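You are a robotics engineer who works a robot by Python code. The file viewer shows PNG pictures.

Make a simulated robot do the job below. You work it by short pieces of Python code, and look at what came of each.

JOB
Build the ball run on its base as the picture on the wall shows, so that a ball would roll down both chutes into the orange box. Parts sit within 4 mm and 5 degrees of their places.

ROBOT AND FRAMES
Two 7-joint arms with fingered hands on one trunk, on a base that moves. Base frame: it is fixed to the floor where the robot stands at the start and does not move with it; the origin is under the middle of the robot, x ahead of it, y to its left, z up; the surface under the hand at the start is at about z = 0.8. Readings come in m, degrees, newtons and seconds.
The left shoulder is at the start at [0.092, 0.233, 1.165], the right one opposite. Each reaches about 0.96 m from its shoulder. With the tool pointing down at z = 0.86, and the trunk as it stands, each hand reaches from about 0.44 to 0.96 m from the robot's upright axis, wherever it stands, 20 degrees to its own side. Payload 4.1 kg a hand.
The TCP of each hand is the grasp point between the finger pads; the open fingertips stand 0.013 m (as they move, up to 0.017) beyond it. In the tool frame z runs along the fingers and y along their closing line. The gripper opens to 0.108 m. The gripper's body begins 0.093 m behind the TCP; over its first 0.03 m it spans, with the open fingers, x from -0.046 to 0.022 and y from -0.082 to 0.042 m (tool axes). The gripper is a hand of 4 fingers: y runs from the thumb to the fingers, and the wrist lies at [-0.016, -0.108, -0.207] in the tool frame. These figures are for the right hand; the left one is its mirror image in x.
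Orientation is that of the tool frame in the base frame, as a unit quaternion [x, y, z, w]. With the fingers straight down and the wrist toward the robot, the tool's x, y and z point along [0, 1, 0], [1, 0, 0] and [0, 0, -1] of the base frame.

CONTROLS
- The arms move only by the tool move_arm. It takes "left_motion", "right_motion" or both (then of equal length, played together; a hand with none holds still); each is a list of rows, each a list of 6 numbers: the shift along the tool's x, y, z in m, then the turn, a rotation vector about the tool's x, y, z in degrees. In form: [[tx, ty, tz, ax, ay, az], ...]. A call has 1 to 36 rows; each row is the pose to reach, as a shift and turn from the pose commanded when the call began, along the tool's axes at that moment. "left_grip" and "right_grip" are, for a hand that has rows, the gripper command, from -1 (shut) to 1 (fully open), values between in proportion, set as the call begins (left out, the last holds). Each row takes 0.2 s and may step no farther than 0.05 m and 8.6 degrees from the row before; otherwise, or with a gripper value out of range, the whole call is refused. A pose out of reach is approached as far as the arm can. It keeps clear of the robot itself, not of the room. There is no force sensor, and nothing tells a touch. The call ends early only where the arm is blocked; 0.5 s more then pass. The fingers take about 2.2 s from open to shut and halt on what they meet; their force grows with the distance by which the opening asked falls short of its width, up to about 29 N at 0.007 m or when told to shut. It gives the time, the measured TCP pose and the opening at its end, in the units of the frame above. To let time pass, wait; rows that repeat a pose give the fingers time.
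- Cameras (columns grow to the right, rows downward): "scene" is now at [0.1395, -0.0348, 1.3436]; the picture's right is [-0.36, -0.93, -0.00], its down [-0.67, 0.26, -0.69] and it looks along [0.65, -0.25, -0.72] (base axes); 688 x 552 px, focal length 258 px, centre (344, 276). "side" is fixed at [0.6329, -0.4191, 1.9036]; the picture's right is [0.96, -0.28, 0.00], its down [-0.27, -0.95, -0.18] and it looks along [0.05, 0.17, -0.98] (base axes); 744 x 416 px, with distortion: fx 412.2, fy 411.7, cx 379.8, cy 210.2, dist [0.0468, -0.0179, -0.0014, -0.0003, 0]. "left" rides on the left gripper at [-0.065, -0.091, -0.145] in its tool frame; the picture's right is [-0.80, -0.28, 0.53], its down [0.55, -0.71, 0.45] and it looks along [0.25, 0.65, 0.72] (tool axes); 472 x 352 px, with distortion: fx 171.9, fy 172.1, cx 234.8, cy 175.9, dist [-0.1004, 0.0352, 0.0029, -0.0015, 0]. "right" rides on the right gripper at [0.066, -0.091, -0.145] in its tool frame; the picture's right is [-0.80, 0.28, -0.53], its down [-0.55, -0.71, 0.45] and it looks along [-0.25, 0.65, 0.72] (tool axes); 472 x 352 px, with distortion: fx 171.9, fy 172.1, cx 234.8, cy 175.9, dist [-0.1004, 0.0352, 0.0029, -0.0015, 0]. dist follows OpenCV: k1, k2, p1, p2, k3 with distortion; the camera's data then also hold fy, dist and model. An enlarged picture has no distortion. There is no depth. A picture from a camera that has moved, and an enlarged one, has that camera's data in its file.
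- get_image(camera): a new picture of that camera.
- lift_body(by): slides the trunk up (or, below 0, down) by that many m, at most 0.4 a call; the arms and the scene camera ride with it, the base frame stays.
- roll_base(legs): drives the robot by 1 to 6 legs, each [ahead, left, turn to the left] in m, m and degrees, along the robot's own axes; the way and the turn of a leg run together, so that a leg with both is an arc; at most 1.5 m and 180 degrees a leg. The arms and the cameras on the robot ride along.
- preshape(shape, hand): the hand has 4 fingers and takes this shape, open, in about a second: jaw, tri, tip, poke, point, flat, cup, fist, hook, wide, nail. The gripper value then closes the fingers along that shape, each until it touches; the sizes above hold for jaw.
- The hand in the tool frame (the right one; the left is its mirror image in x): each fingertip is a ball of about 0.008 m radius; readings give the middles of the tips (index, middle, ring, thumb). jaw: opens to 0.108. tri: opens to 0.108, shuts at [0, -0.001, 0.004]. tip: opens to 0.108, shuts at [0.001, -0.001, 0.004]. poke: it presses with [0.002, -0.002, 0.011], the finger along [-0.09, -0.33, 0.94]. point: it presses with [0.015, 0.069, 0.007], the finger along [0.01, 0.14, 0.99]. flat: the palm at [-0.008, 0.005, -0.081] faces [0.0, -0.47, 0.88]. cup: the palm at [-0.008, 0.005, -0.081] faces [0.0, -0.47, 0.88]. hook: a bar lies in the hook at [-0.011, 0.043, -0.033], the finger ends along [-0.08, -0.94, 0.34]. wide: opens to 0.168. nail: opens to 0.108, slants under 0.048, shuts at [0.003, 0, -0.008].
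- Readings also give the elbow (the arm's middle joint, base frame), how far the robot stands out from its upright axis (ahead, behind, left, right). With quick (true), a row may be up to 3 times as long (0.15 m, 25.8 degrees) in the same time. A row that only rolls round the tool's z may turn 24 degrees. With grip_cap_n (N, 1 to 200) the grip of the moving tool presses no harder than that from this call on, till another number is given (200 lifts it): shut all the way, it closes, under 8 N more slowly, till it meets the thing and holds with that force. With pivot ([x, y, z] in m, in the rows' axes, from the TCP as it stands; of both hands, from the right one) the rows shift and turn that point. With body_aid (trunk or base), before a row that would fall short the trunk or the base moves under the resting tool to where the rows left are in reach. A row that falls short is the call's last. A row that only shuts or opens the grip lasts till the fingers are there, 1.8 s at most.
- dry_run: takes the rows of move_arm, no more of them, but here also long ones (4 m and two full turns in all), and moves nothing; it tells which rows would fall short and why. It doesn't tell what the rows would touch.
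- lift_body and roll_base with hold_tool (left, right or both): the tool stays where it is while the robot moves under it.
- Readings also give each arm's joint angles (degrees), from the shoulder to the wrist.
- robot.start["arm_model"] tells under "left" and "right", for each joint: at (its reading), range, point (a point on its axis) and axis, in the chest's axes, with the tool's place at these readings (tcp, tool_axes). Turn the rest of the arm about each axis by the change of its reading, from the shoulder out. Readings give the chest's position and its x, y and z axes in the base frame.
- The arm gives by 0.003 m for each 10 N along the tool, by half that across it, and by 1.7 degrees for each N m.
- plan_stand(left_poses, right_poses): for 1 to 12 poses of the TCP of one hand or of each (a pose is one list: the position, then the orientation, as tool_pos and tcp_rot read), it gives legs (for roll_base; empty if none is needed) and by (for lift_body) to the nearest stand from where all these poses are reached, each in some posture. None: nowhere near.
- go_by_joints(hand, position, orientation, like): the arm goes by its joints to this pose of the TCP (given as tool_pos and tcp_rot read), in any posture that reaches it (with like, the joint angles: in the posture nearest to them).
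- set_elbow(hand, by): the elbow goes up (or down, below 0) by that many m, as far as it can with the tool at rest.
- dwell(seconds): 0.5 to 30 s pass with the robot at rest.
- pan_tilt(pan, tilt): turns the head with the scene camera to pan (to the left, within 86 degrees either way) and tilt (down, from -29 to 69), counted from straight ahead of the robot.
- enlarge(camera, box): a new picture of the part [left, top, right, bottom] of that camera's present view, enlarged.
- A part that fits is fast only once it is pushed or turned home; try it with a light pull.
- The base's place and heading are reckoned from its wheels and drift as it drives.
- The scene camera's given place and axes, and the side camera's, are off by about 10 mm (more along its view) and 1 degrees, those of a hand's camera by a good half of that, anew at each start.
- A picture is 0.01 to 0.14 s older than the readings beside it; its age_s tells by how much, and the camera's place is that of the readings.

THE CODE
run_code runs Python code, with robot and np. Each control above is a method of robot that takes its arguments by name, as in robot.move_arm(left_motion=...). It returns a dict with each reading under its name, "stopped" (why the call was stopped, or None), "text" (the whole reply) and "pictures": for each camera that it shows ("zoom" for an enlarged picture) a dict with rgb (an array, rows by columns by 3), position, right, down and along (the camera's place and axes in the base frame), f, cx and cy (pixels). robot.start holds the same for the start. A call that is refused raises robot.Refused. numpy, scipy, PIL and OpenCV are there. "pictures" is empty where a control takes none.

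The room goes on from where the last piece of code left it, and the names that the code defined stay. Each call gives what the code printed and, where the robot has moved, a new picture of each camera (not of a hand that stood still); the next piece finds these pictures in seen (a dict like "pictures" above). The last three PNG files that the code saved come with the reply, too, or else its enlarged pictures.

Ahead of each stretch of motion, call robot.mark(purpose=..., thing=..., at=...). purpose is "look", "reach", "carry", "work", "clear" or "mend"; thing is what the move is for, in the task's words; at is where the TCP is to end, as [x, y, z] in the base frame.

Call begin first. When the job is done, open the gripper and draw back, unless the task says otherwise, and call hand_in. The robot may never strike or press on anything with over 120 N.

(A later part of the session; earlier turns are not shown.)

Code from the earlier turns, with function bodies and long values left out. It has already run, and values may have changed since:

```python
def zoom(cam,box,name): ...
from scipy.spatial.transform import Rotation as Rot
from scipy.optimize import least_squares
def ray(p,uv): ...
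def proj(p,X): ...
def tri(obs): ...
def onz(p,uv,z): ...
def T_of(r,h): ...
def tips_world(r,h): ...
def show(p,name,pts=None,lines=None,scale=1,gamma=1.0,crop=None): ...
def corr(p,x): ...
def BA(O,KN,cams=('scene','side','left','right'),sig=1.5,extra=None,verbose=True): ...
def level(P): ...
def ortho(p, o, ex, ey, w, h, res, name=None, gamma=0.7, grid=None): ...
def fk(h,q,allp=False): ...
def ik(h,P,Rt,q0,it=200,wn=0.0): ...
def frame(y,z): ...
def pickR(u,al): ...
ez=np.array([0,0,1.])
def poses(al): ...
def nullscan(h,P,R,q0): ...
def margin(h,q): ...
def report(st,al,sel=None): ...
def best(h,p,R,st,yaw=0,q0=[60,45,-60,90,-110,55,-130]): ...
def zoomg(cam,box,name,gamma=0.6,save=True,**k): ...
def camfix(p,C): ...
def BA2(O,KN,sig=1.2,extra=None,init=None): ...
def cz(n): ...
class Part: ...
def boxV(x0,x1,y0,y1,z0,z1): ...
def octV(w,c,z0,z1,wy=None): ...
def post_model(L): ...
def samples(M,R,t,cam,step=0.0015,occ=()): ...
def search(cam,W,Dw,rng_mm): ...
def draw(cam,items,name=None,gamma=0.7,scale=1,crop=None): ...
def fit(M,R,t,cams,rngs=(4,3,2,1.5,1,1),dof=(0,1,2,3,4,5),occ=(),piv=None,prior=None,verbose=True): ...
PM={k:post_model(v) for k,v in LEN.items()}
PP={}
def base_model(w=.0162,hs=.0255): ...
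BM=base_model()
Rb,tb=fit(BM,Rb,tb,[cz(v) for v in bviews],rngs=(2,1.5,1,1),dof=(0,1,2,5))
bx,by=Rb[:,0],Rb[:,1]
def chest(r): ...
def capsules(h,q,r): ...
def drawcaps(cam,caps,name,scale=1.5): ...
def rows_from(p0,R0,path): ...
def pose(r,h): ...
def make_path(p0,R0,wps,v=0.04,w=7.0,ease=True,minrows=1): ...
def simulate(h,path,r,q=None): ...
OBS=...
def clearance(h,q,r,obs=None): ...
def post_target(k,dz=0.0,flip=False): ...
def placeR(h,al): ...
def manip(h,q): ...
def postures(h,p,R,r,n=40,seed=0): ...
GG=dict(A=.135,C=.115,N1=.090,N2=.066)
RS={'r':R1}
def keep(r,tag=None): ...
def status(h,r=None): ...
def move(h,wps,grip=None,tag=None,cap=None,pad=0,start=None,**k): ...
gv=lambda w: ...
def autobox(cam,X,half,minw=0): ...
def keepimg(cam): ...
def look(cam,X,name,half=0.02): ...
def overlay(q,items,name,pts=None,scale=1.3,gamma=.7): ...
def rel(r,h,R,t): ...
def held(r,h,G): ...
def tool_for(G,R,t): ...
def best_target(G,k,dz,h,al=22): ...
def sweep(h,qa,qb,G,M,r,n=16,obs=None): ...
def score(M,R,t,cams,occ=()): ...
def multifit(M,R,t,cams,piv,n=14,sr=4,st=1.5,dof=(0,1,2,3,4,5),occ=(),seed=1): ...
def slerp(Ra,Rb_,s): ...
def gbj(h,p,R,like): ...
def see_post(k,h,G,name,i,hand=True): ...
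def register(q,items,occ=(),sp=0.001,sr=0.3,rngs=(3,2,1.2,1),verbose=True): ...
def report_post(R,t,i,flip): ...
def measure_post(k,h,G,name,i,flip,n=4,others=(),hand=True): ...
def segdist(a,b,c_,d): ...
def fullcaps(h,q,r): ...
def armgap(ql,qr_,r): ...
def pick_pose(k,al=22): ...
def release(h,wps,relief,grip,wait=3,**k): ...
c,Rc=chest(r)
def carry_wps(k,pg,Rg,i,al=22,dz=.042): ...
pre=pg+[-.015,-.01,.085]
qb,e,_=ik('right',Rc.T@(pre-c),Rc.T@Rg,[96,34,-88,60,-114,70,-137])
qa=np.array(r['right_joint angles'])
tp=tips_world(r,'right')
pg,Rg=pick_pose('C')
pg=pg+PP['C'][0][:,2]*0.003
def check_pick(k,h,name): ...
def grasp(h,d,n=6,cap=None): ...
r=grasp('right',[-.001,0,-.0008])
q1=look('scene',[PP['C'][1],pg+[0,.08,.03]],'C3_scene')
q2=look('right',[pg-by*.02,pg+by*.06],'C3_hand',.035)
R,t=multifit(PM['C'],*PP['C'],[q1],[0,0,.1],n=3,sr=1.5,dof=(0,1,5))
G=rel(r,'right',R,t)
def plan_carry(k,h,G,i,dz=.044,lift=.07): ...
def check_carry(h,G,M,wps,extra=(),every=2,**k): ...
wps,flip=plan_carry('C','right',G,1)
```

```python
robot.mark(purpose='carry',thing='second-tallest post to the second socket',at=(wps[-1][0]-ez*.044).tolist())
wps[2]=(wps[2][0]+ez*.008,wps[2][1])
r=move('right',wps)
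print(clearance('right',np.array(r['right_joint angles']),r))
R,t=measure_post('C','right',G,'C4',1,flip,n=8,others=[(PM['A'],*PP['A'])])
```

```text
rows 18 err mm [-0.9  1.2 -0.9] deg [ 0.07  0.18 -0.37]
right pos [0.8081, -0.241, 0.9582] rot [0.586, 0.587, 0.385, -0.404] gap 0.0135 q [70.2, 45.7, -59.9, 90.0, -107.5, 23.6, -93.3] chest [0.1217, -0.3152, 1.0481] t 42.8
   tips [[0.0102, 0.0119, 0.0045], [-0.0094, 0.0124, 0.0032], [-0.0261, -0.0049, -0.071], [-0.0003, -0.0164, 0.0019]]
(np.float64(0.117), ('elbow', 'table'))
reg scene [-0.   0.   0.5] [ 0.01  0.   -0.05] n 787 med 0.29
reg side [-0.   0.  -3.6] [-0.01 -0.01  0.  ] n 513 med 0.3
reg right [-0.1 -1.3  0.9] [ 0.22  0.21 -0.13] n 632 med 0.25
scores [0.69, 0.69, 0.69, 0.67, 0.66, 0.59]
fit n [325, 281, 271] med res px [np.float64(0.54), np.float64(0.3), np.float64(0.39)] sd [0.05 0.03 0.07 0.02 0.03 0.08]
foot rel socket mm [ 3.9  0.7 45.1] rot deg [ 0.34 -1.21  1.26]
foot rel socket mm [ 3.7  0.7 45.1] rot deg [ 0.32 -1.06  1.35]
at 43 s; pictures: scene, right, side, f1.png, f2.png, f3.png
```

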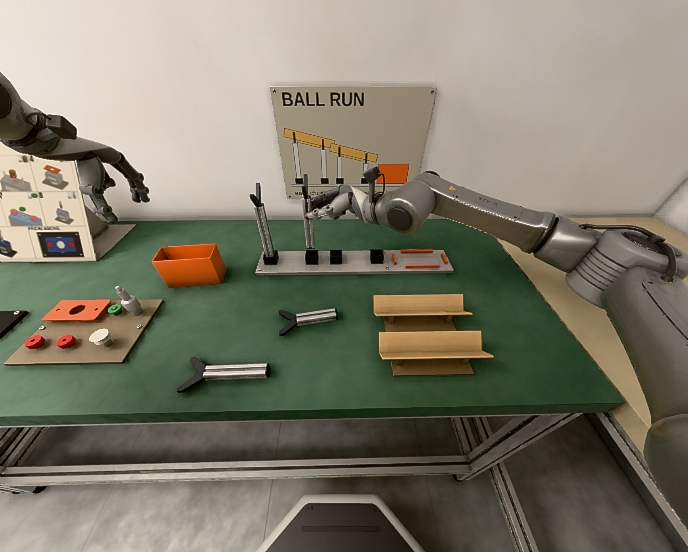

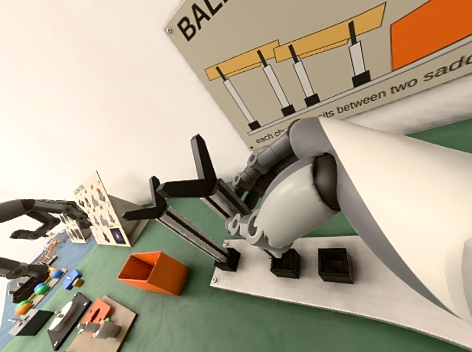

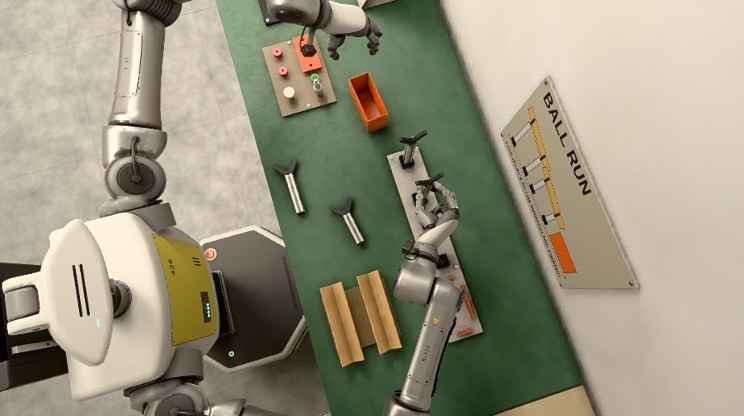

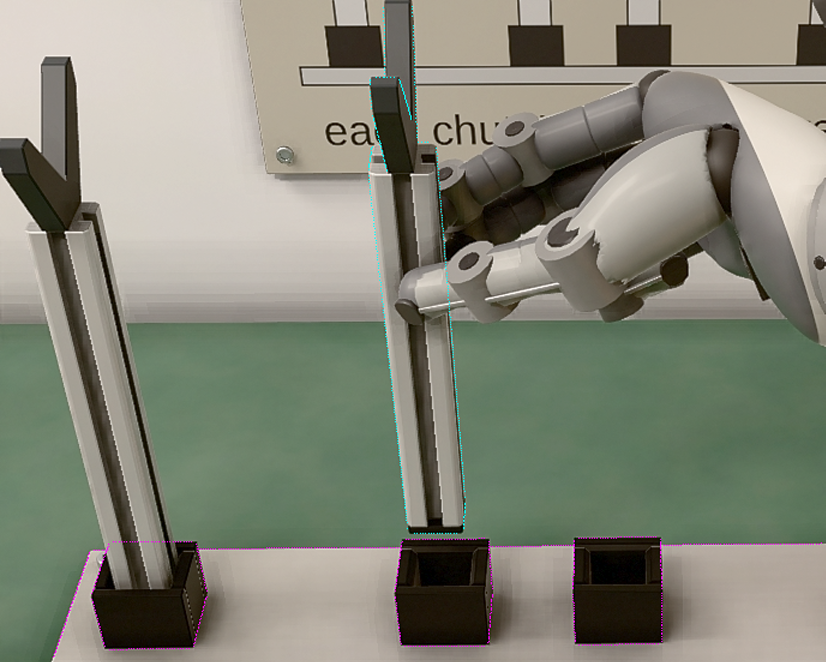

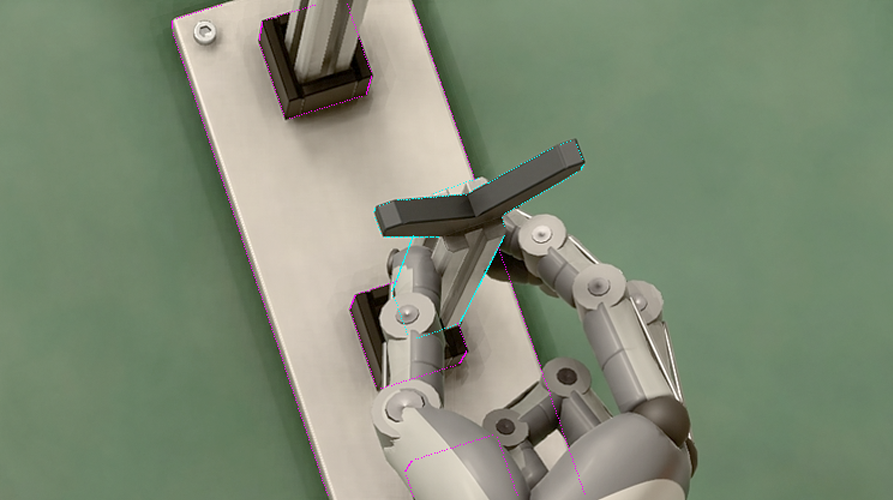

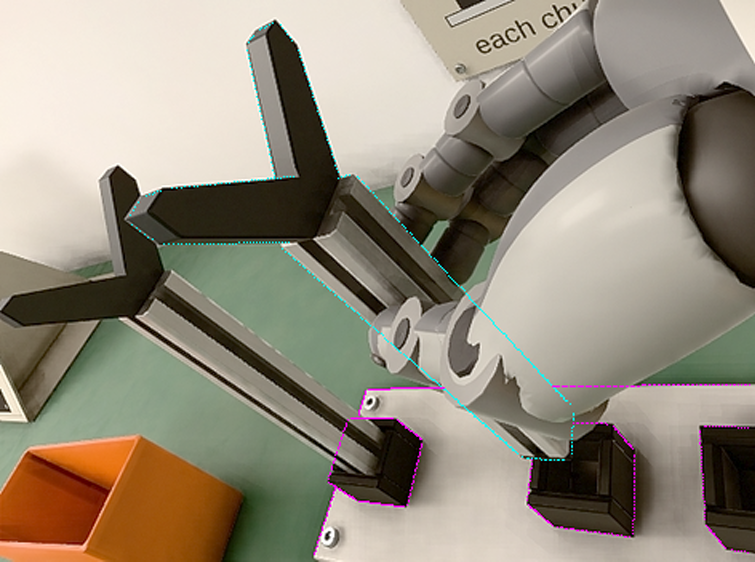

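```python
G=rel(RS['r'],'right',R,t)
r=move('right',[tool_for(G,*post_target(1,0.030,flip))],minrows=3)
R,t=measure_post('C','right',G,'C5',1,flip,others=[(PM['A'],*PP['A'])])
```

```text
rows 3 err mm [-1.7 -0.7 -0.5] deg [ 0.34 -0.05  0.27]
right pos [0.8044, -0.2419, 0.9426] rot [0.595, 0.578, 0.383, -0.406] gap 0.0142 q [68.9, 45.3, -59.5, 90.7, -111.1, 24.5, -89.8] chest [0.1216, -0.3153, 1.0481] t 43.9
   tips [[0.0102, 0.0119, 0.0045], [-0.0114, 0.0133, 0.003], [-0.0261, -0.0049, -0.071], [-0.0003, -0.0164, 0.0019]]
reg scene [-0.  -0.   0.5] [ 0.01  0.   -0.05] n 789 med 0.31
reg side [-0.   0.  -4.2] [-0.01 -0.02  0.03] n 471 med 0.25
reg right [1.6 0.2 0.4] [ 0.24  0.06 -0.03] n 598 med 0.24
scores [0.69, 0.69, 0.69, 0.69]
fit n [328, 295, 276] med res px [np.float64(0.5), np.float64(0.26), np.float64(0.38)] sd [0.06 0.04 0.07 0.03 0.04 0.07]
foot rel socket mm [-3.3 -1.1 29.1] rot deg [-0.18  2.23 -0.95]
foot rel socket mm [-3.3 -1.2 29.4] rot deg [-0.18  2.21 -0.95]
at 44 s; pictures: scene, right, side, f1.png, f2.png, f3.png
```

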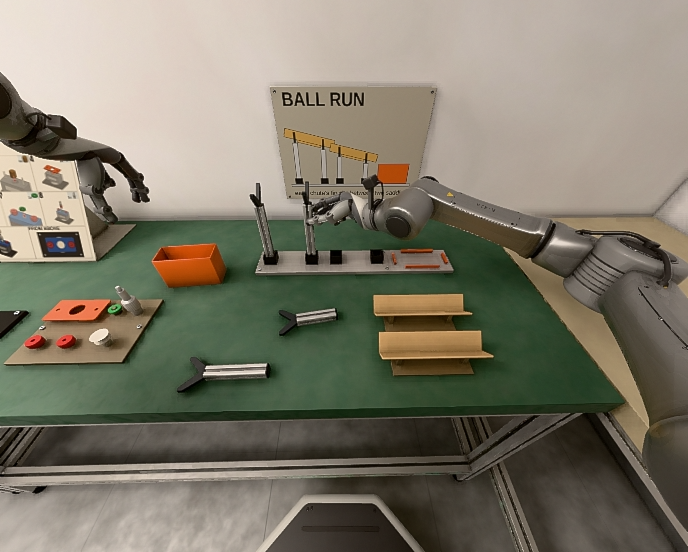

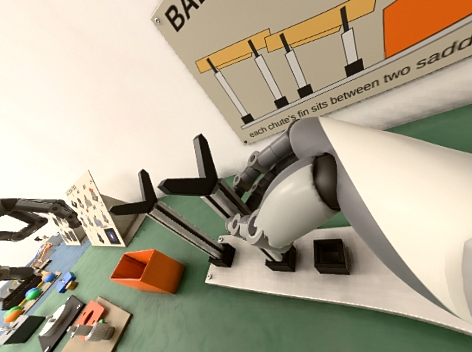

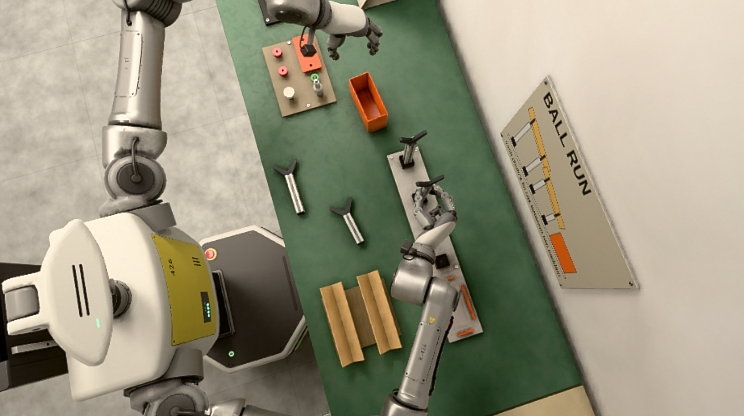

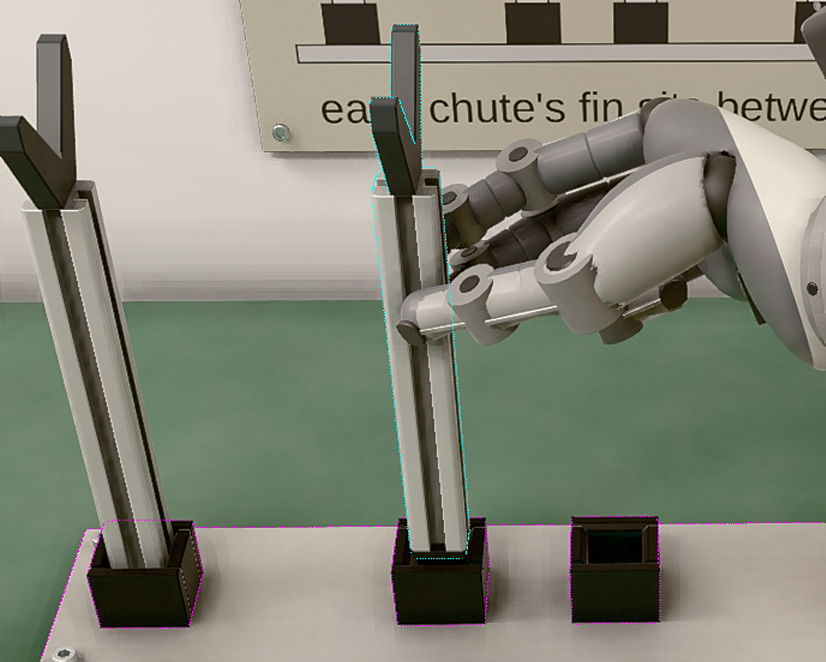

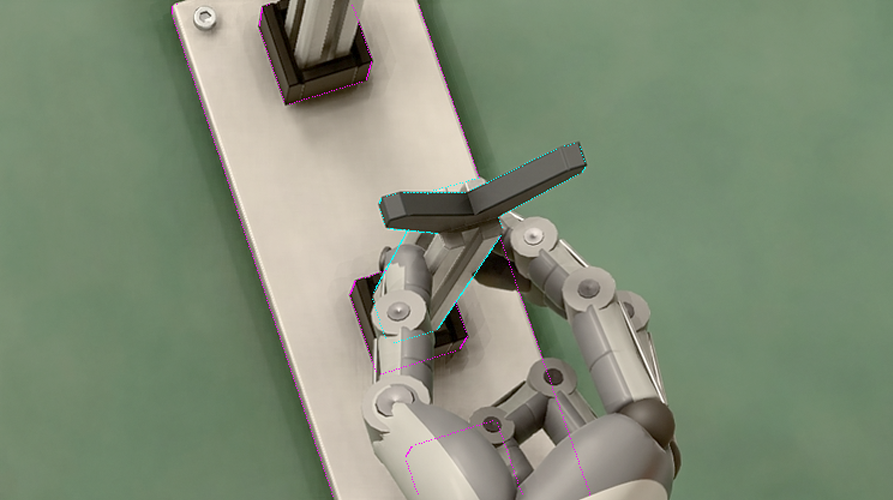

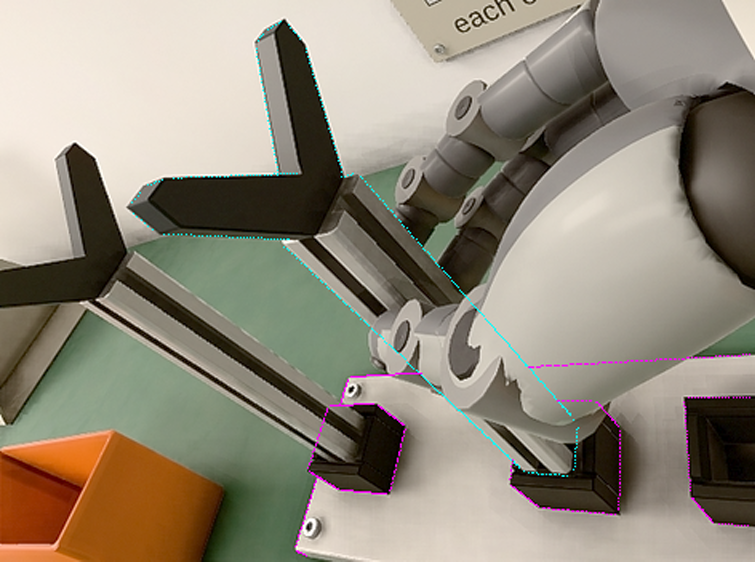

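```python
def ease_in(h,i,t,depth=.0115):
    p0,R0=pose(RS['r'],h);d=post_target(i)[1]-t;d[2]=0
    path=[(p0+d*0.7,R0),(p0+d,R0),(p0+d-ez*depth*.27,R0),(p0+d-ez*depth*.6,R0),(p0+d-ez*depth,R0)]
    r=keep(robot.move_arm(**{h+'_motion':rows_from(p0,R0,path)}));status(h);print((pose(r,h)[0]-path[-1][0])*1000)
G=rel(RS['r'],'right',R,t)
ease_in('right',1,t)
R,t=measure_post('C','right',G,'C6',1,flip,others=[(PM['A'],*PP['A'])])
```

```text
right pos [0.8075, -0.2409, 0.9298] rot [0.595, 0.579, 0.383, -0.405] gap 0.0142 q [68.0, 44.6, -60.0, 89.8, -111.4, 23.5, -90.7] chest [0.1217, -0.3153, 1.0481] t 45.4
   tips [[0.0091, 0.0116, 0.004], [-0.0113, 0.0129, 0.0036], [-0.0261, -0.0049, -0.071], [-0.0003, -0.0164, 0.0019]]
[-0.1448 -0.2428 -1.3   ]
reg scene [0.  0.  0.5] [ 0.02  0.01 -0.05] n 796 med 0.31
reg side [-0.   0.  -4.7] [-0.01 -0.01  0.01] n 477 med 0.25
reg right [1.4 1.3 0.2] [ 0.53 -0.39 -0.03] n 458 med 0.35
scores [0.55, 0.55, 0.55, 0.49]
fit n [295, 271, 156] med res px [np.float64(0.48), np.float64(0.32), np.float64(1.56)] sd [0.09 0.05 0.11 0.03 0.06 0.07]
foot rel socket mm [ 0.1  0.1 16.9] rot deg [-0.11  1.74 -0.75]
foot rel socket mm [-0.3 -0.1 17. ] rot deg [-0.16  1.81 -0.77]
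at 45 s; pictures: scene, right, side, f1.png, f2.png, f3.png
```

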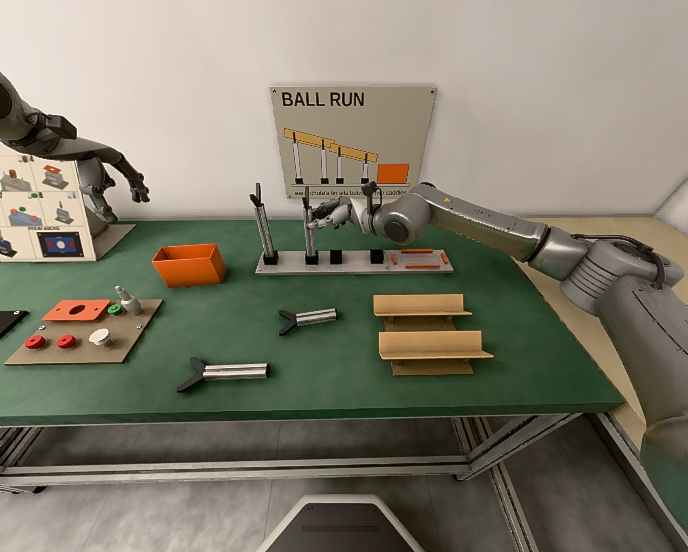

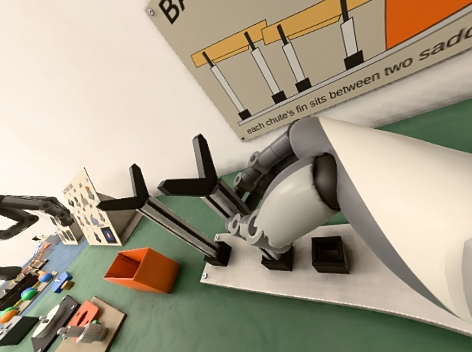

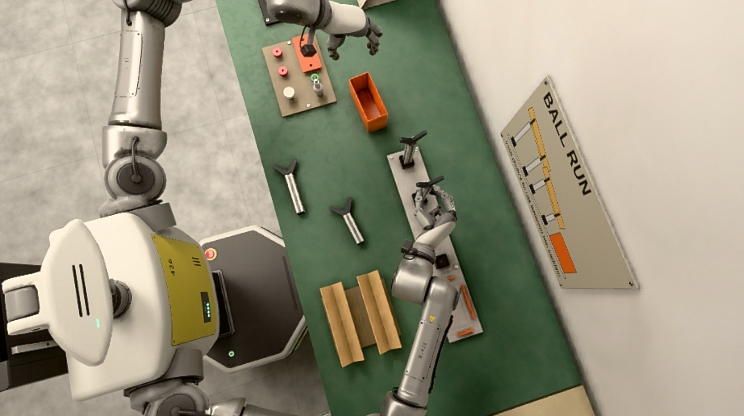

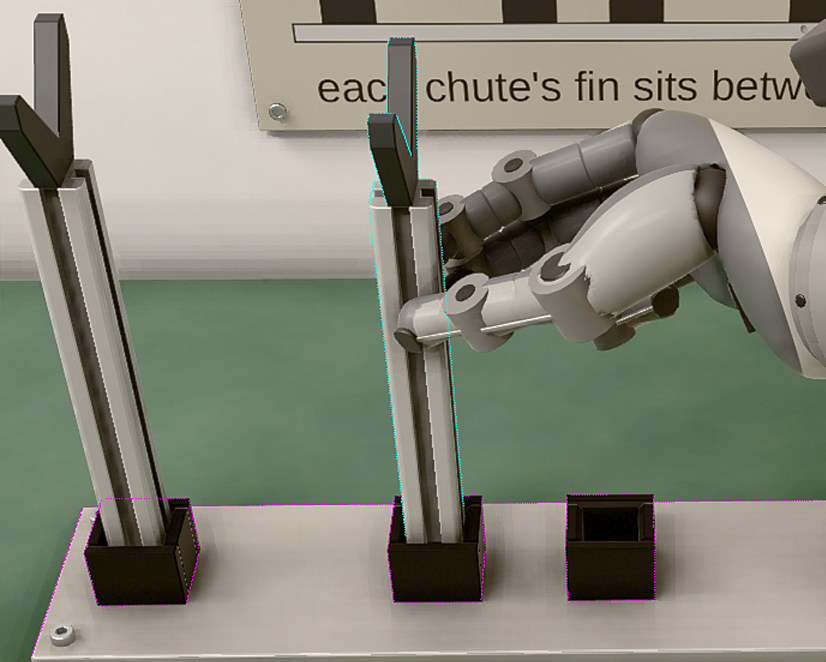

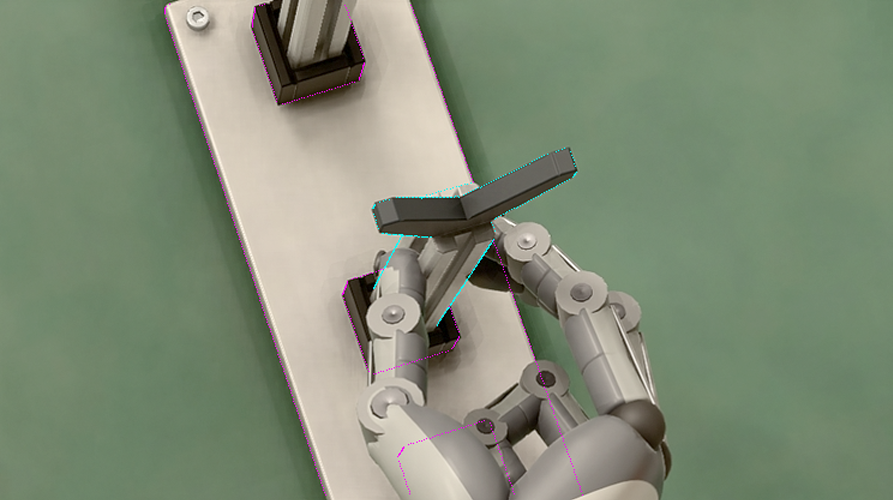

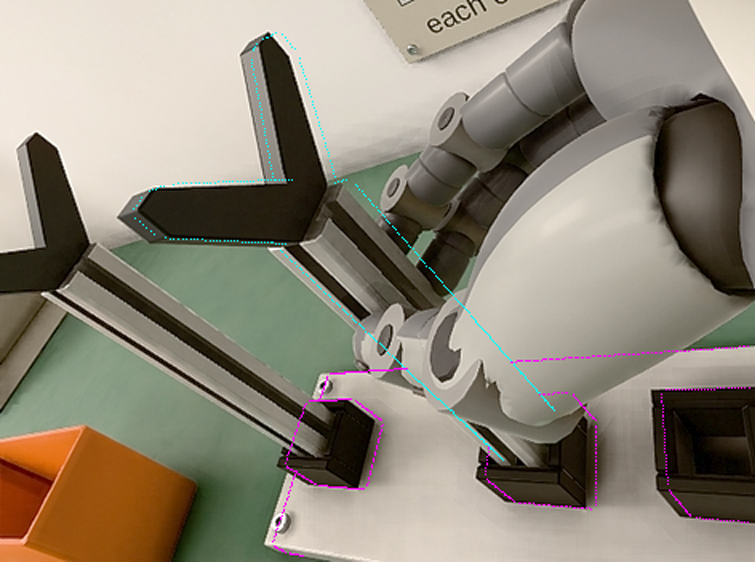

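```python
def push_home(k,h,i,R,t,flip,end=-.0035):
    G=rel(RS['r'],h,R,t);p0,R0=pose(RS['r'],h);z0=(t-post_target(i)[1])[2]
    path=[tool_for(G,*post_target(i,dz,flip)) for dz in np.linspace(z0,end,6)[1:]]
    robot.mark(purpose='work',thing='post, push home in its socket',at=path[-1][0].tolist())
    r=keep(robot.move_arm(**{h+'_motion':rows_from(p0,R0,path)}));status(h);e=pose(r,h)[0]-path[-1][0];print('short by mm',e*1000);return G,e[2]
G,relief=push_home('C','right',1,R,t,flip)
R,t=measure_post('C','right',G,'C7',1,flip,others=[(PM['A'],*PP['A'])],hand=False)
```

```text
right pos [0.8053, -0.242, 0.9147] rot [0.586, 0.587, 0.39, -0.4] gap 0.0142 q [66.2, 44.2, -60.3, 89.7, -113.0, 21.0, -91.9] chest [0.1197, -0.3157, 1.0493] t 46.9
   tips [[0.0091, 0.0116, 0.004], [-0.0113, 0.0129, 0.0036], [-0.0261, -0.0049, -0.071], [-0.0003, -0.0164, 0.0019]]
short by mm [ 0.789  -0.8148  5.3275]
reg scene [-0.  10.4  1.4] [ 0.8  -0.01  0.18] n 907 med 0.5
reg side [-0.   0.  -4.5] [-0.01 -0.01  0.01] n 461 med 0.28
scores [0.72, 0.72, 0.72, 0.72]
fit n [274, 236] med res px [np.float64(0.72), np.float64(0.27)] sd [0.09 0.05 0.16 0.04 0.07 0.1 ]
foot rel socket mm [-0.5 -0.2  0.2] rot deg [-0.04  0.19 -0.29]
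foot rel socket mm [-0.5 -0.2  0.2] rot deg [-0.04  0.18 -0.29]
at 47 s; pictures: scene, right, side, f1.png, f2.png
```

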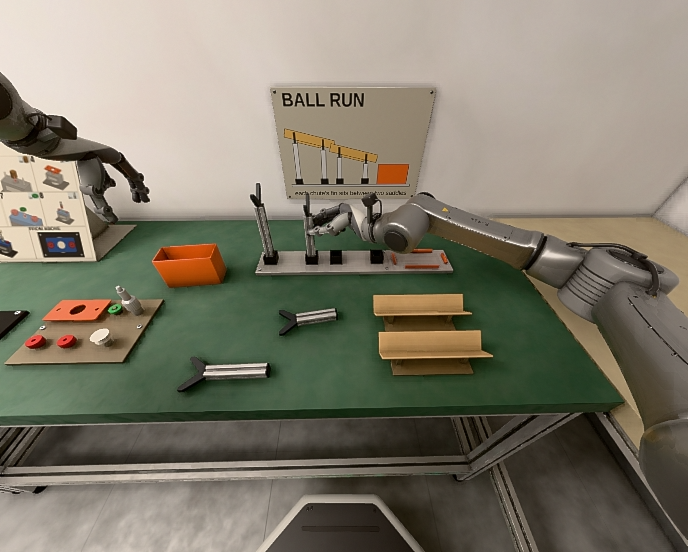

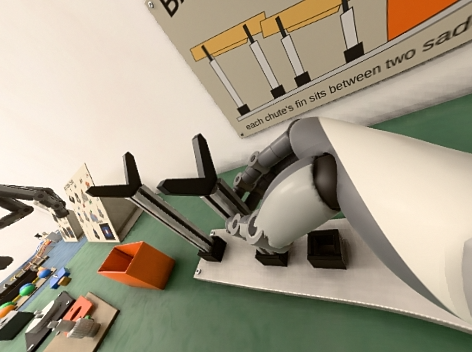

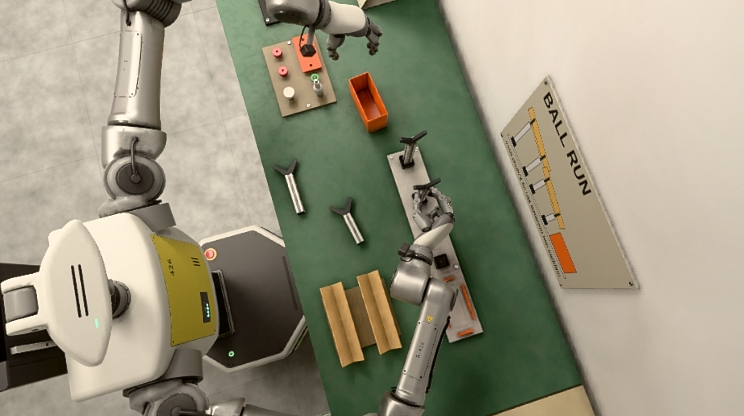

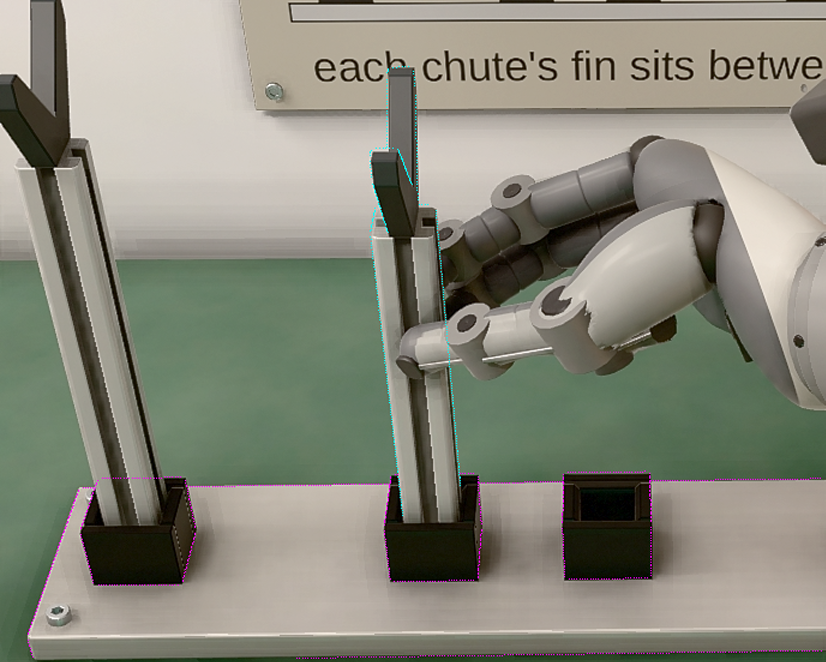

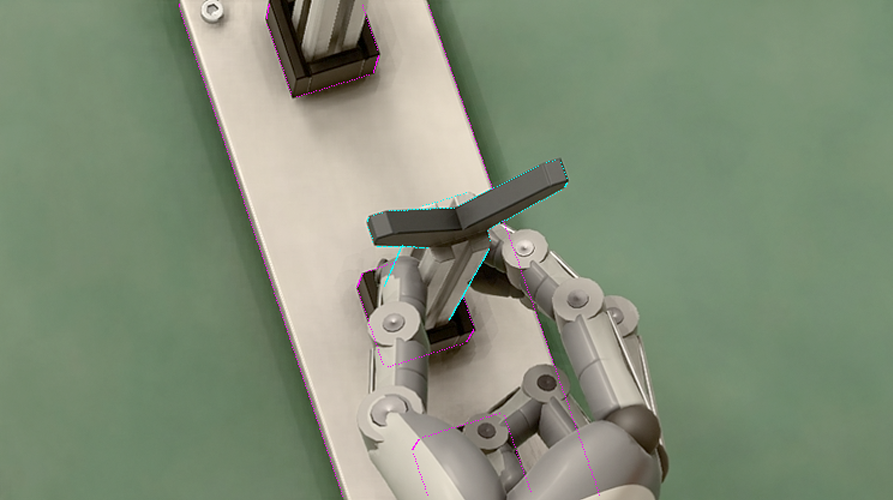

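```python
def register(q,items,occ=(),sp=0.001,sr=0.3,rngs=(3,2,1.2,1),verbose=True):
    x=np.zeros(6);pri=np.r_[[sp]*3,[np.radians(sr)]*3]
    for rg in rngs:
        c=corr(q,x);dat=[]
        for i,(M,R,t) in enumerate(items):
            Pp,D=samples(M,R,t,c,occ=list(occ)+[it for j,it in enumerate(items) if j!=i])
            if len(Pp)<3: continue
            W=Pp@R.T+t;m,n,ok,w,pxmm=search(c,W,D@R.T,rg);dat.append((W[ok],m[ok],n[ok],w[ok]/np.hypot(.7,.2*pxmm)))
        W,m,n,w=[np.concatenate(a) for a in zip(*dat)];fs=max(1,rg*.7)
        def f(y):
            e=((proj(corr(q,y*pri),W)-m)*n).sum(1)*w
            return np.r_[np.sign(e)*fs*np.sqrt(np.log1p((e/fs)**2)),y*2]
        x=least_squares(f,x/pri).x*pri
    c=corr(q,x)
    if verbose: print('reg',q['cam'],(x[:3]*1000).round(1),np.degrees(x[3:]).round(2),'n',len(W),'med',np.median(np.abs(((proj(c,W)-m)*n).sum(1))).round(2))
    return c
PP['C']=(R,t);OBS['postC']=(0.768,0.84,-0.247,-0.223,0.8,0.993)
HANDM=[Part(boxV(-.05,.025,-.05,.06,-.1,.013))];GI=(np.eye(3),np.zeros(3))
p0,R0=pose(RS['r'],'right');pg,Rg=pick_pose('N1')
wps=[(p0-by*.05+ez*.02,R0),(np.array([.68,-.26,.97]),slerp(R0,Rg,.4)),(pg+[.02,-.01,.08],slerp(R0,Rg,.95)),(pg+ez*.04,Rg)]
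check_carry('right',GI,HANDM,wps,extra=[(pg,Rg)])
```

```text
0 [ 0.806 -0.265  0.923] [  67.   48.  -63.   89. -104.   18.  -99.] e0.000 part: postC 0.0 arm: 0.081 ('hand', 'sockets') other arm 0.347 ('palm', 'palm')
2 [ 0.805 -0.292  0.938] [  69.   52.  -65.   91.  -97.   19. -104.] e0.000 part: postC 0.023 arm: 0.101 ('hand', 'sockets') other arm 0.351 ('upper', 'upper')
4 [ 0.78  -0.287  0.953] [  77.   54.  -67.   97. -107.   31.  -93.] e0.000 part: postC 0.014 arm: 0.124 ('hand', 'postC') other arm 0.35 ('upper', 'upper')
6 [ 0.726 -0.274  0.966] [  85.   54.  -68.  106. -113.   47.  -84.] e0.000 part: postC 0.0 arm: 0.13 ('hand', 'postC') other arm 0.322 ('cam', 'cam')
8 [ 0.671 -0.256  0.97 ] [  95.   49.  -70.  112. -112.   63.  -80.] e0.000 part: postC 0.038 arm: 0.152 ('hand', 'postC') other arm 0.271 ('cam', 'cam')
10 [ 0.62  -0.218  0.961] [ 104.   38.  -74.  111. -110.   77.  -76.] e0.000 part: postC 0.088 arm: 0.18 ('hand', 'postC') other arm 0.215 ('cam', 'cam')
12 [ 0.572 -0.169  0.942] [ 112.   23.  -77.  105. -106.   88.  -74.] e0.000 part: table 0.126 arm: 0.217 ('hand', 'postA') other arm 0.181 ('cam', 'cam')
14 [ 0.531 -0.129  0.918] [ 117.   10.  -79.   95. -102.   95.  -76.] e0.000 part: table 0.101 arm: 0.211 ('hand', 'table') other arm 0.108 ('upper', 'drum')
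16 [ 0.502 -0.107  0.894] [119.  -0. -81.  87. -99. 100. -79.] e0.000 part: table 0.074 arm: 0.179 ('hand', 'knobs') other arm 0.056 ('upper', 'drum')
18 [ 0.484 -0.098  0.856] [119.  -7. -84.  84. -99. 101. -79.] e0.000 part: table 0.035 arm: 0.144 ('hand', 'knobs') other arm 0.033 ('upper', 'drum')
19 [ 0.484 -0.098  0.816] [ 116.   -9.  -87.   83. -101.   99.  -76.] e0.000 part: table 0.0 arm: 0.104 ('hand', 'table') other arm 0.045 ('upper', 'drum')
at 47 s; pictures: none, as the robot has not moved
```

```python
wps=[(p0-by*.058+ez*.022,R0),(np.array([.70,-.30,.965]),slerp(R0,Rg,.3)),(pg+[.04,-.035,.09],slerp(R0,Rg,.92)),(pg+ez*.04,Rg)]
check_carry('right',GI,HANDM,wps,extra=[(pg,Rg)],every=1)
print(robot.dry_run(right_motion=rows_from(p0,R0,make_path(p0,R0,wps)+[(pg,Rg)]))['text'])
```

```text
0 [ 0.806 -0.267  0.922] [  67.   48.  -64.   89. -104.   17.  -99.] e0.000 part: postC 0.0 arm: 0.081 ('hand', 'sockets') other arm 0.349 ('palm', 'palm')
1 [ 0.807 -0.292  0.931] [  67.   51.  -65.   90.  -95.   16. -107.] e0.000 part: postC 0.023 arm: 0.089 ('hand', 'sockets') other arm 0.351 ('upper', 'upper')
2 [ 0.806 -0.3    0.939] [  68.   53.  -65.   91.  -93.   17. -108.] e0.000 part: postC 0.031 arm: 0.099 ('hand', 'sockets') other arm 0.351 ('upper', 'upper')
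3 [ 0.795 -0.3    0.946] [  72.   55.  -67.   94. -100.   22. -100.] e0.000 part: postC 0.03 arm: 0.121 ('hand', 'sockets') other arm 0.351 ('upper', 'upper')
4 [ 0.771 -0.3    0.954] [  77.   57.  -68.   99. -106.   29.  -93.] e0.000 part: postC 0.027 arm: 0.137 ('hand', 'chutes') other arm 0.35 ('upper', 'upper')
5 [ 0.739 -0.3    0.961] [  81.   58.  -68.  105. -110.   37.  -87.] e0.000 part: postC 0.026 arm: 0.146 ('hand', 'chutes') other arm 0.35 ('upper', 'upper')
6 [ 0.708 -0.3    0.965] [  85.   59.  -68.  111. -112.   45.  -83.] e0.000 part: postC 0.025 arm: 0.159 ('hand', 'chutes') other arm 0.346 ('cam', 'palm')
7 [ 0.683 -0.298  0.964] [  89.   58.  -69.  114. -112.   53.  -82.] e0.000 part: postC 0.033 arm: 0.168 ('hand', 'postC') other arm 0.33 ('cam', 'cam')
8 [ 0.66  -0.286  0.962] [  94.   54.  -71.  116. -112.   62.  -80.] e0.000 part: postC 0.05 arm: 0.173 ('hand', 'postC') other arm 0.303 ('cam', 'cam')
9 [ 0.637 -0.268  0.957] [  98.   48.  -73.  117. -112.   70.  -77.] e0.000 part: postC 0.072 arm: 0.177 ('hand', 'postC') other arm 0.272 ('cam', 'cam')
10 [ 0.616 -0.244  0.951] [ 103.   41.  -74.  115. -110.   77.  -76.] e0.000 part: postC 0.092 arm: 0.184 ('hand', 'postC') other arm 0.241 ('cam', 'cam')
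11 [ 0.595 -0.218  0.943] [ 107.   33.  -76.  112. -109.   83.  -75.] e0.000 part: postC 0.113 arm: 0.197 ('hand', 'postC') other arm 0.214 ('cam', 'cam')
12 [ 0.575 -0.192  0.934] [ 111.   26.  -78.  108. -106.   88.  -75.] e0.000 part: table 0.12 arm: 0.215 ('hand', 'postC') other arm 0.191 ('upper', 'drum')
13 [ 0.556 -0.168  0.925] [ 114.   18.  -79.  102. -104.   92.  -75.] e0.000 part: table 0.11 arm: 0.217 ('hand', 'table') other arm 0.153 ('upper', 'drum')
14 [ 0.539 -0.148  0.915] [ 116.   11.  -80.   97. -102.   95.  -77.] e0.000 part: table 0.098 arm: 0.207 ('hand', 'table') other arm 0.119 ('upper', 'drum')
15 [ 0.522 -0.132  0.905] [ 118.    6.  -81.   93. -100.   98.  -78.] e0.000 part: table 0.086 arm: 0.196 ('hand', 'table') other arm 0.09 ('upper', 'drum')
16 [ 0.508 -0.119  0.89 ] [119.   1. -82.  89. -99.  99. -78.] e0.000 part: table 0.07 arm: 0.18 ('hand', 'table') other arm 0.065 ('upper', 'drum')
17 [ 0.495 -0.108  0.872] [119.  -3. -83.  87. -99. 100. -78.] e0.000 part: table 0.051 arm: 0.16 ('hand', 'knobs') other arm 0.046 ('upper', 'drum')
18 [ 0.484 -0.098  0.856] [119.  -7. -84.  84. -99. 101. -79.] e0.000 part: table 0.035 arm: 0.144 ('hand', 'knobs') other arm 0.033 ('upper', 'drum')
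19 [ 0.484 -0.098  0.816] [ 116.   -9.  -87.   83. -101.   99.  -76.] e0.000 part: table 0.0 arm: 0.104 ('hand', 'table') other arm 0.045 ('upper', 'drum')
every row is in reach
right fingertips at the last pose, as now bent (base frame): [[0.497, -0.091, 0.804], [0.499, -0.109, 0.813], [0.48, -0.097, 0.887], [0.468, -0.1, 0.81]]
at 47 s; pictures: scene, side
```

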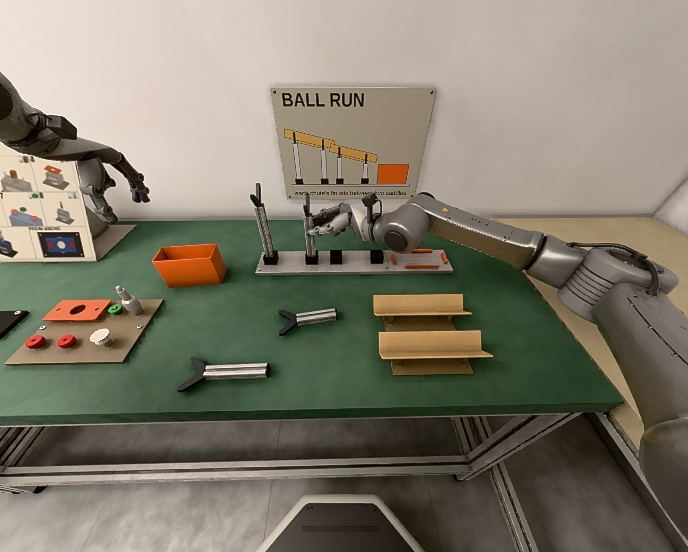

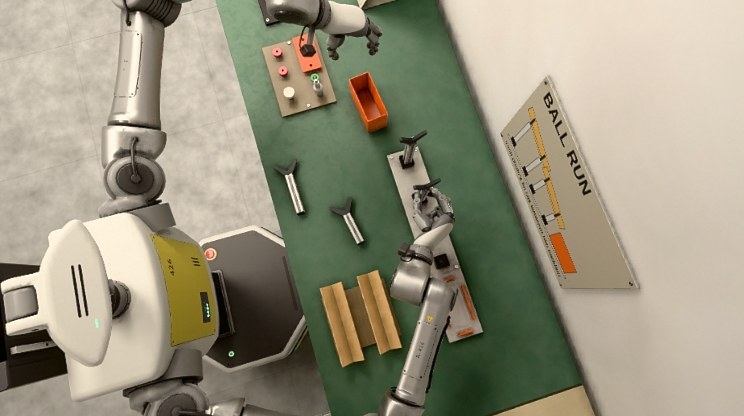

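```python
robot.mark(purpose='clear',thing='second-tallest post',at=wps[0][0].tolist())
r=release('right',wps[:1],0.005,gv(.048))
robot.mark(purpose='reach',thing='third post',at=pg.tolist())
r=move('right',wps[1:])
check_pick('N1','right','N1a')
q1=look('scene',[tb,tb+ez*.2,tb-by*.13],'C8_scene');q2=look('side',[tb,tb+ez*.2,tb-by*.13],'C8_side',.04)
for k,i in (('A',0),('C',1)):
    R,t=fit(PM[k],*PP[k],[q1,q2],occ=[(BM,Rb,tb)],rngs=(3,2,1.2,1));report_post(R,t,i,R[0,0]<0);PP[k]=(R,t)
```

```text
rows 5 err mm [1.  0.7 1. ] deg [-0.36 -0.14 -0.09]
right pos [0.8077, -0.2993, 0.9377] rot [0.587, 0.588, 0.389, -0.397] gap 0.0478 q [66.8, 52.7, -63.0, 91.6, -95.9, 17.4, -105.7] chest [0.1213, -0.3152, 1.0488] t 48.5
   tips [[0.0092, 0.0314, 0.004], [-0.0094, 0.0324, 0.004], [-0.0278, -0.0086, -0.0603], [-0.0031, -0.0329, 0.0023]]
rows 17 err mm [-1.8  0.7  1.5] deg [ 0.15 -0.08  0.19]
right pos [0.4827, -0.0977, 0.858] rot [0.676, 0.712, -0.13, 0.138] gap 0.0485 q [116.5, -6.8, -81.3, 84.5, -101.8, 103.9, -78.5] chest [0.1202, -0.3134, 1.0474] t 53.2
   tips [[0.0092, 0.0314, 0.004], [-0.0086, 0.032, 0.0042], [-0.0278, -0.0086, -0.0603], [-0.0031, -0.0329, 0.0023]]
tips in post frame mm [[-29.7, 40.7, 93.0], [-30.3, 47.1, 76.4], [10.4, 114.1, 82.4], [34.6, 46.7, 82.0]]
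fit n [253] med res px [np.float64(0.61)] sd [0.06 0.06 0.05]
hand cam shift of grasp point mm [-2.4  1.4  0. ]
fit n [103, 307] med res px [np.float64(0.22), np.float64(0.27)] sd [0.09 0.1  0.82 0.11 0.08 0.15]
foot rel socket mm [ 0.  -0.5  2.1] rot deg [-0.05  0.05 -0.11]
fit n [227, 253] med res px [np.float64(0.53), np.float64(0.25)] sd [0.09 0.05 0.23 0.04 0.08 0.11]
foot rel socket mm [-0.8 -0.3 -1.7] rot deg [-0.36  0.36  0.33]
at 53 s; pictures: scene, right, side, f1.png, f2.png
```

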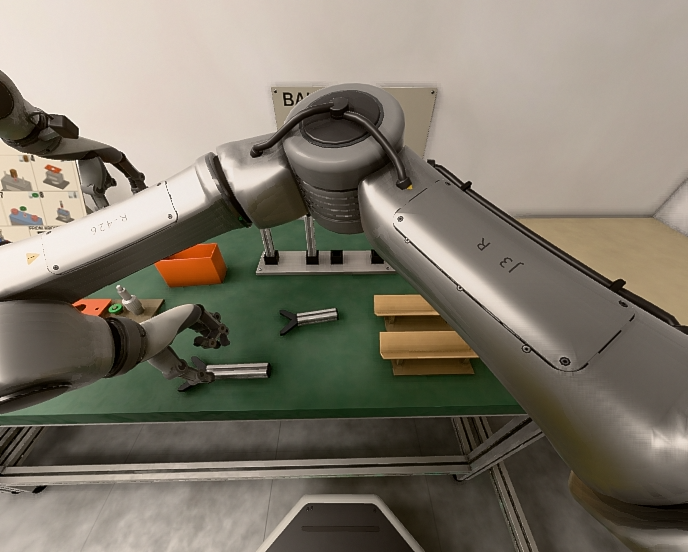

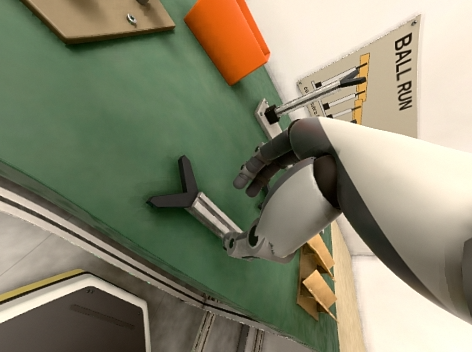

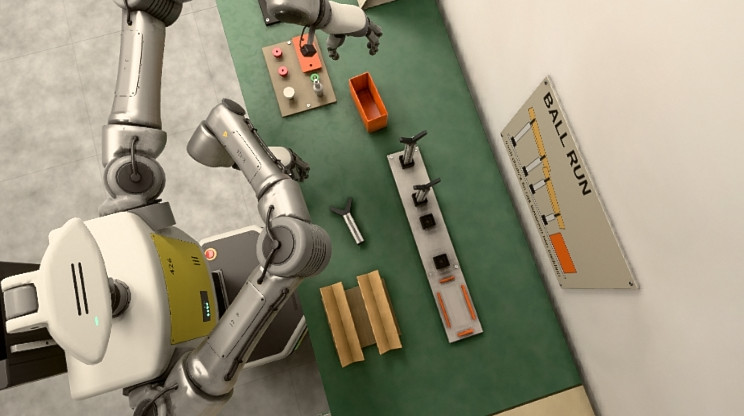

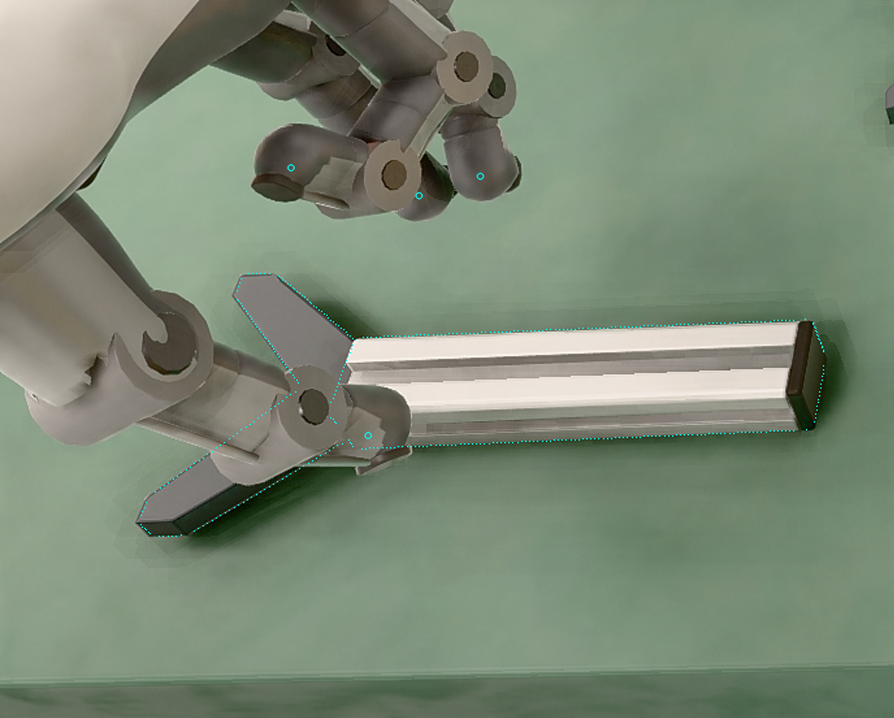

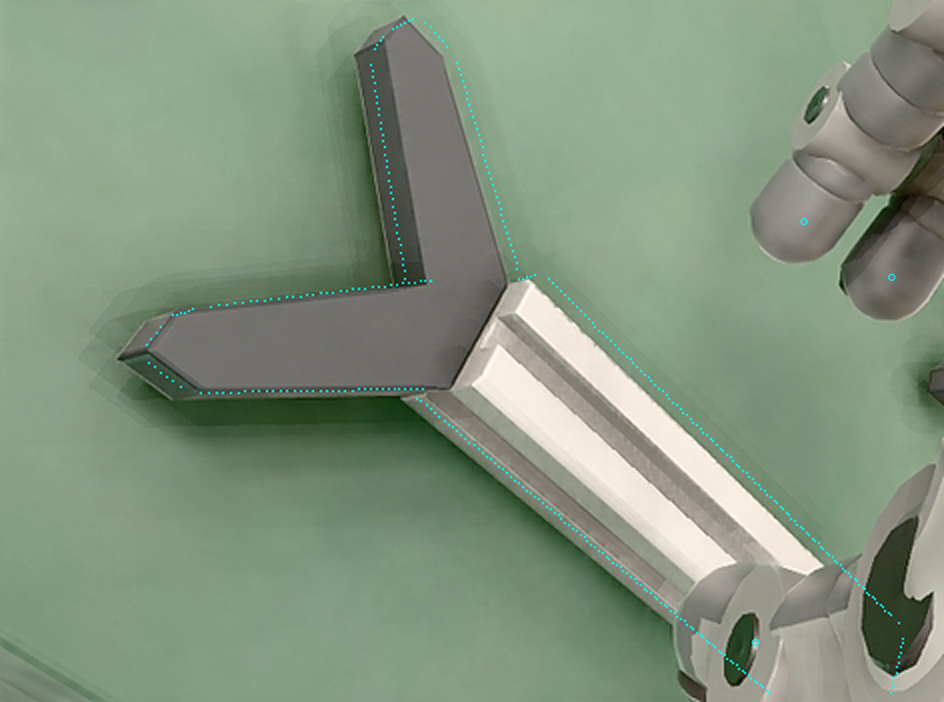

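```python
pg,Rg=pick_pose('N1');pg=pg+[-.0005,0,-.0005]
r=move('right',[(pg,Rg)],v=0.02)
check_pick('N1','right','N1b')
e=pg-pose(r,'right')[0]
r=grasp('right',np.clip(e,-.002,.002),n=5)
q1=look('scene',[PP['N1'][1],pg+[0,.07,.0]],'N1c_scene')
R,t=multifit(PM['N1'],*PP['N1'],[q1],[0,0,.085],n=3,sr=1.5,dof=(0,1,5));print(t-PP['N1'][1],Rot.from_matrix(R@PP['N1'][0].T).as_rotvec(degrees=True))
G=rel(r,'right',R,t);overlay(q1,[(PM['N1'],R,t)],'f3',tips_world(r,'right'))
p0,R0=pose(r,'right');(ph,Rh),flip=best_target(G,2,.042,'right')
wps=[(p0+ez*.035,R0),(np.array([.60,-.24,.93]),slerp(R0,Rh,.3)),(ph+[-.06,-.03,.018],slerp(R0,Rh,.85)),(ph,Rh)]
check_carry('right',G,PM['N1'],wps,extra=[(ph-ez*.042,Rh)])
```

```text
rows 3 err mm [ 1.6 -1.4  0.8] deg [ 0.15 -0.14 -0.13]
right pos [0.4856, -0.0998, 0.8168] rot [0.678, 0.71, -0.13, 0.138] gap 0.0486 q [113.8, -9.2, -85.0, 83.7, -103.7, 101.8, -76.2] chest [0.12, -0.3133, 1.0475] t 54.3
   tips [[0.0092, 0.0314, 0.004], [-0.0086, 0.032, 0.0042], [-0.0278, -0.0086, -0.0603], [-0.0031, -0.0329, 0.0023]]
tips in post frame mm [[-32.5, -0.5, 90.5], [-33.0, 5.9, 73.9], [7.7, 72.9, 80.2], [31.8, 5.5, 79.9]]
fit n [220] med res px [np.float64(0.63)] sd [0.11 0.05 0.08]
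hand cam shift of grasp point mm [-2.   0.8  0. ]
right pos [0.4854, -0.0972, 0.817] rot [0.679, 0.709, -0.128, 0.14] gap 0.0183 q [113.9, -9.5, -85.0, 83.3, -103.9, 101.9, -76.1] chest [0.1201, -0.3135, 1.0474] t 55.8
   tips [[0.009, 0.0185, 0.0037], [-0.0092, 0.0159, 0.0055], [-0.0278, -0.0086, -0.0603], [-0.0008, -0.019, 0.0027]]
scores [0.63, 0.63, 0.63]
fit n [266] med res px [np.float64(0.73)] sd [0.05 0.06 0.03]
[-0.001  -0.0001  0.    ] [ 0.      0.     -0.9375]
0 [ 0.485 -0.097  0.838] [ 115.   -8.  -83.   84. -103.  103.  -78.] e0.000 part: table 0.021 arm: 0.126 ('hand', 'table') other arm 0.036 ('upper', 'drum')
2 [ 0.491 -0.105  0.871] [ 116.   -2.  -80.   89. -103.  102.  -76.] e0.000 part: table 0.048 arm: 0.161 ('hand', 'table') other arm 0.044 ('upper', 'drum')
4 [ 0.525 -0.152  0.9  ] [ 113.   11.  -78.  101. -105.   98.  -73.] e0.000 part: table 0.065 arm: 0.192 ('hand', 'table') other arm 0.107 ('upper', 'drum')
6 [ 0.579 -0.218  0.923] [ 107.   28.  -76.  112. -109.   90.  -75.] e0.000 part: table 0.075 arm: 0.21 ('hand', 'postC') other arm 0.202 ('upper', 'drum')
8 [ 0.623 -0.261  0.937] [ 100.   42.  -73.  116. -113.   79.  -78.] e0.000 part: chutes 0.065 arm: 0.178 ('hand', 'postC') other arm 0.252 ('cam', 'cam')
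10 [ 0.66  -0.297  0.948] [  91.   54.  -69.  117. -114.   64.  -82.] e0.000 part: chutes 0.045 arm: 0.167 ('hand', 'chutes') other arm 0.309 ('cam', 'cam')
12 [ 0.697 -0.324  0.955] [  82.   62.  -66.  114. -112.   48.  -87.] e0.000 part: chutes 0.051 arm: 0.154 ('hand', 'chutes') other arm 0.349 ('upper', 'upper')
14 [ 0.734 -0.336  0.958] [  75.   63.  -64.  108. -107.   34.  -93.] e0.000 part: sockets 0.053 arm: 0.138 ('hand', 'chutes') other arm 0.35 ('upper', 'upper')
16 [ 0.772 -0.328  0.953] [  70.   60.  -64.   99.  -99.   22. -101.] e0.000 part: sockets 0.027 arm: 0.124 ('hand', 'chutes') other arm 0.351 ('upper', 'upper')
18 [ 0.806 -0.306  0.94 ] [  66.   53.  -64.   91.  -89.   15. -114.] e0.000 part: sockets 0.016 arm: 0.096 ('hand', 'sockets') other arm 0.351 ('upper', 'upper')
19 [ 0.806 -0.306  0.898] [  61.   51.  -64.   89.  -87.   12. -120.] e0.000 part: sockets 0.0 arm: 0.056 ('hand', 'sockets') other arm 0.352 ('upper', 'upper')
at 56 s; pictures: scene, right, side, f1.png, f2.png, f3.png
```

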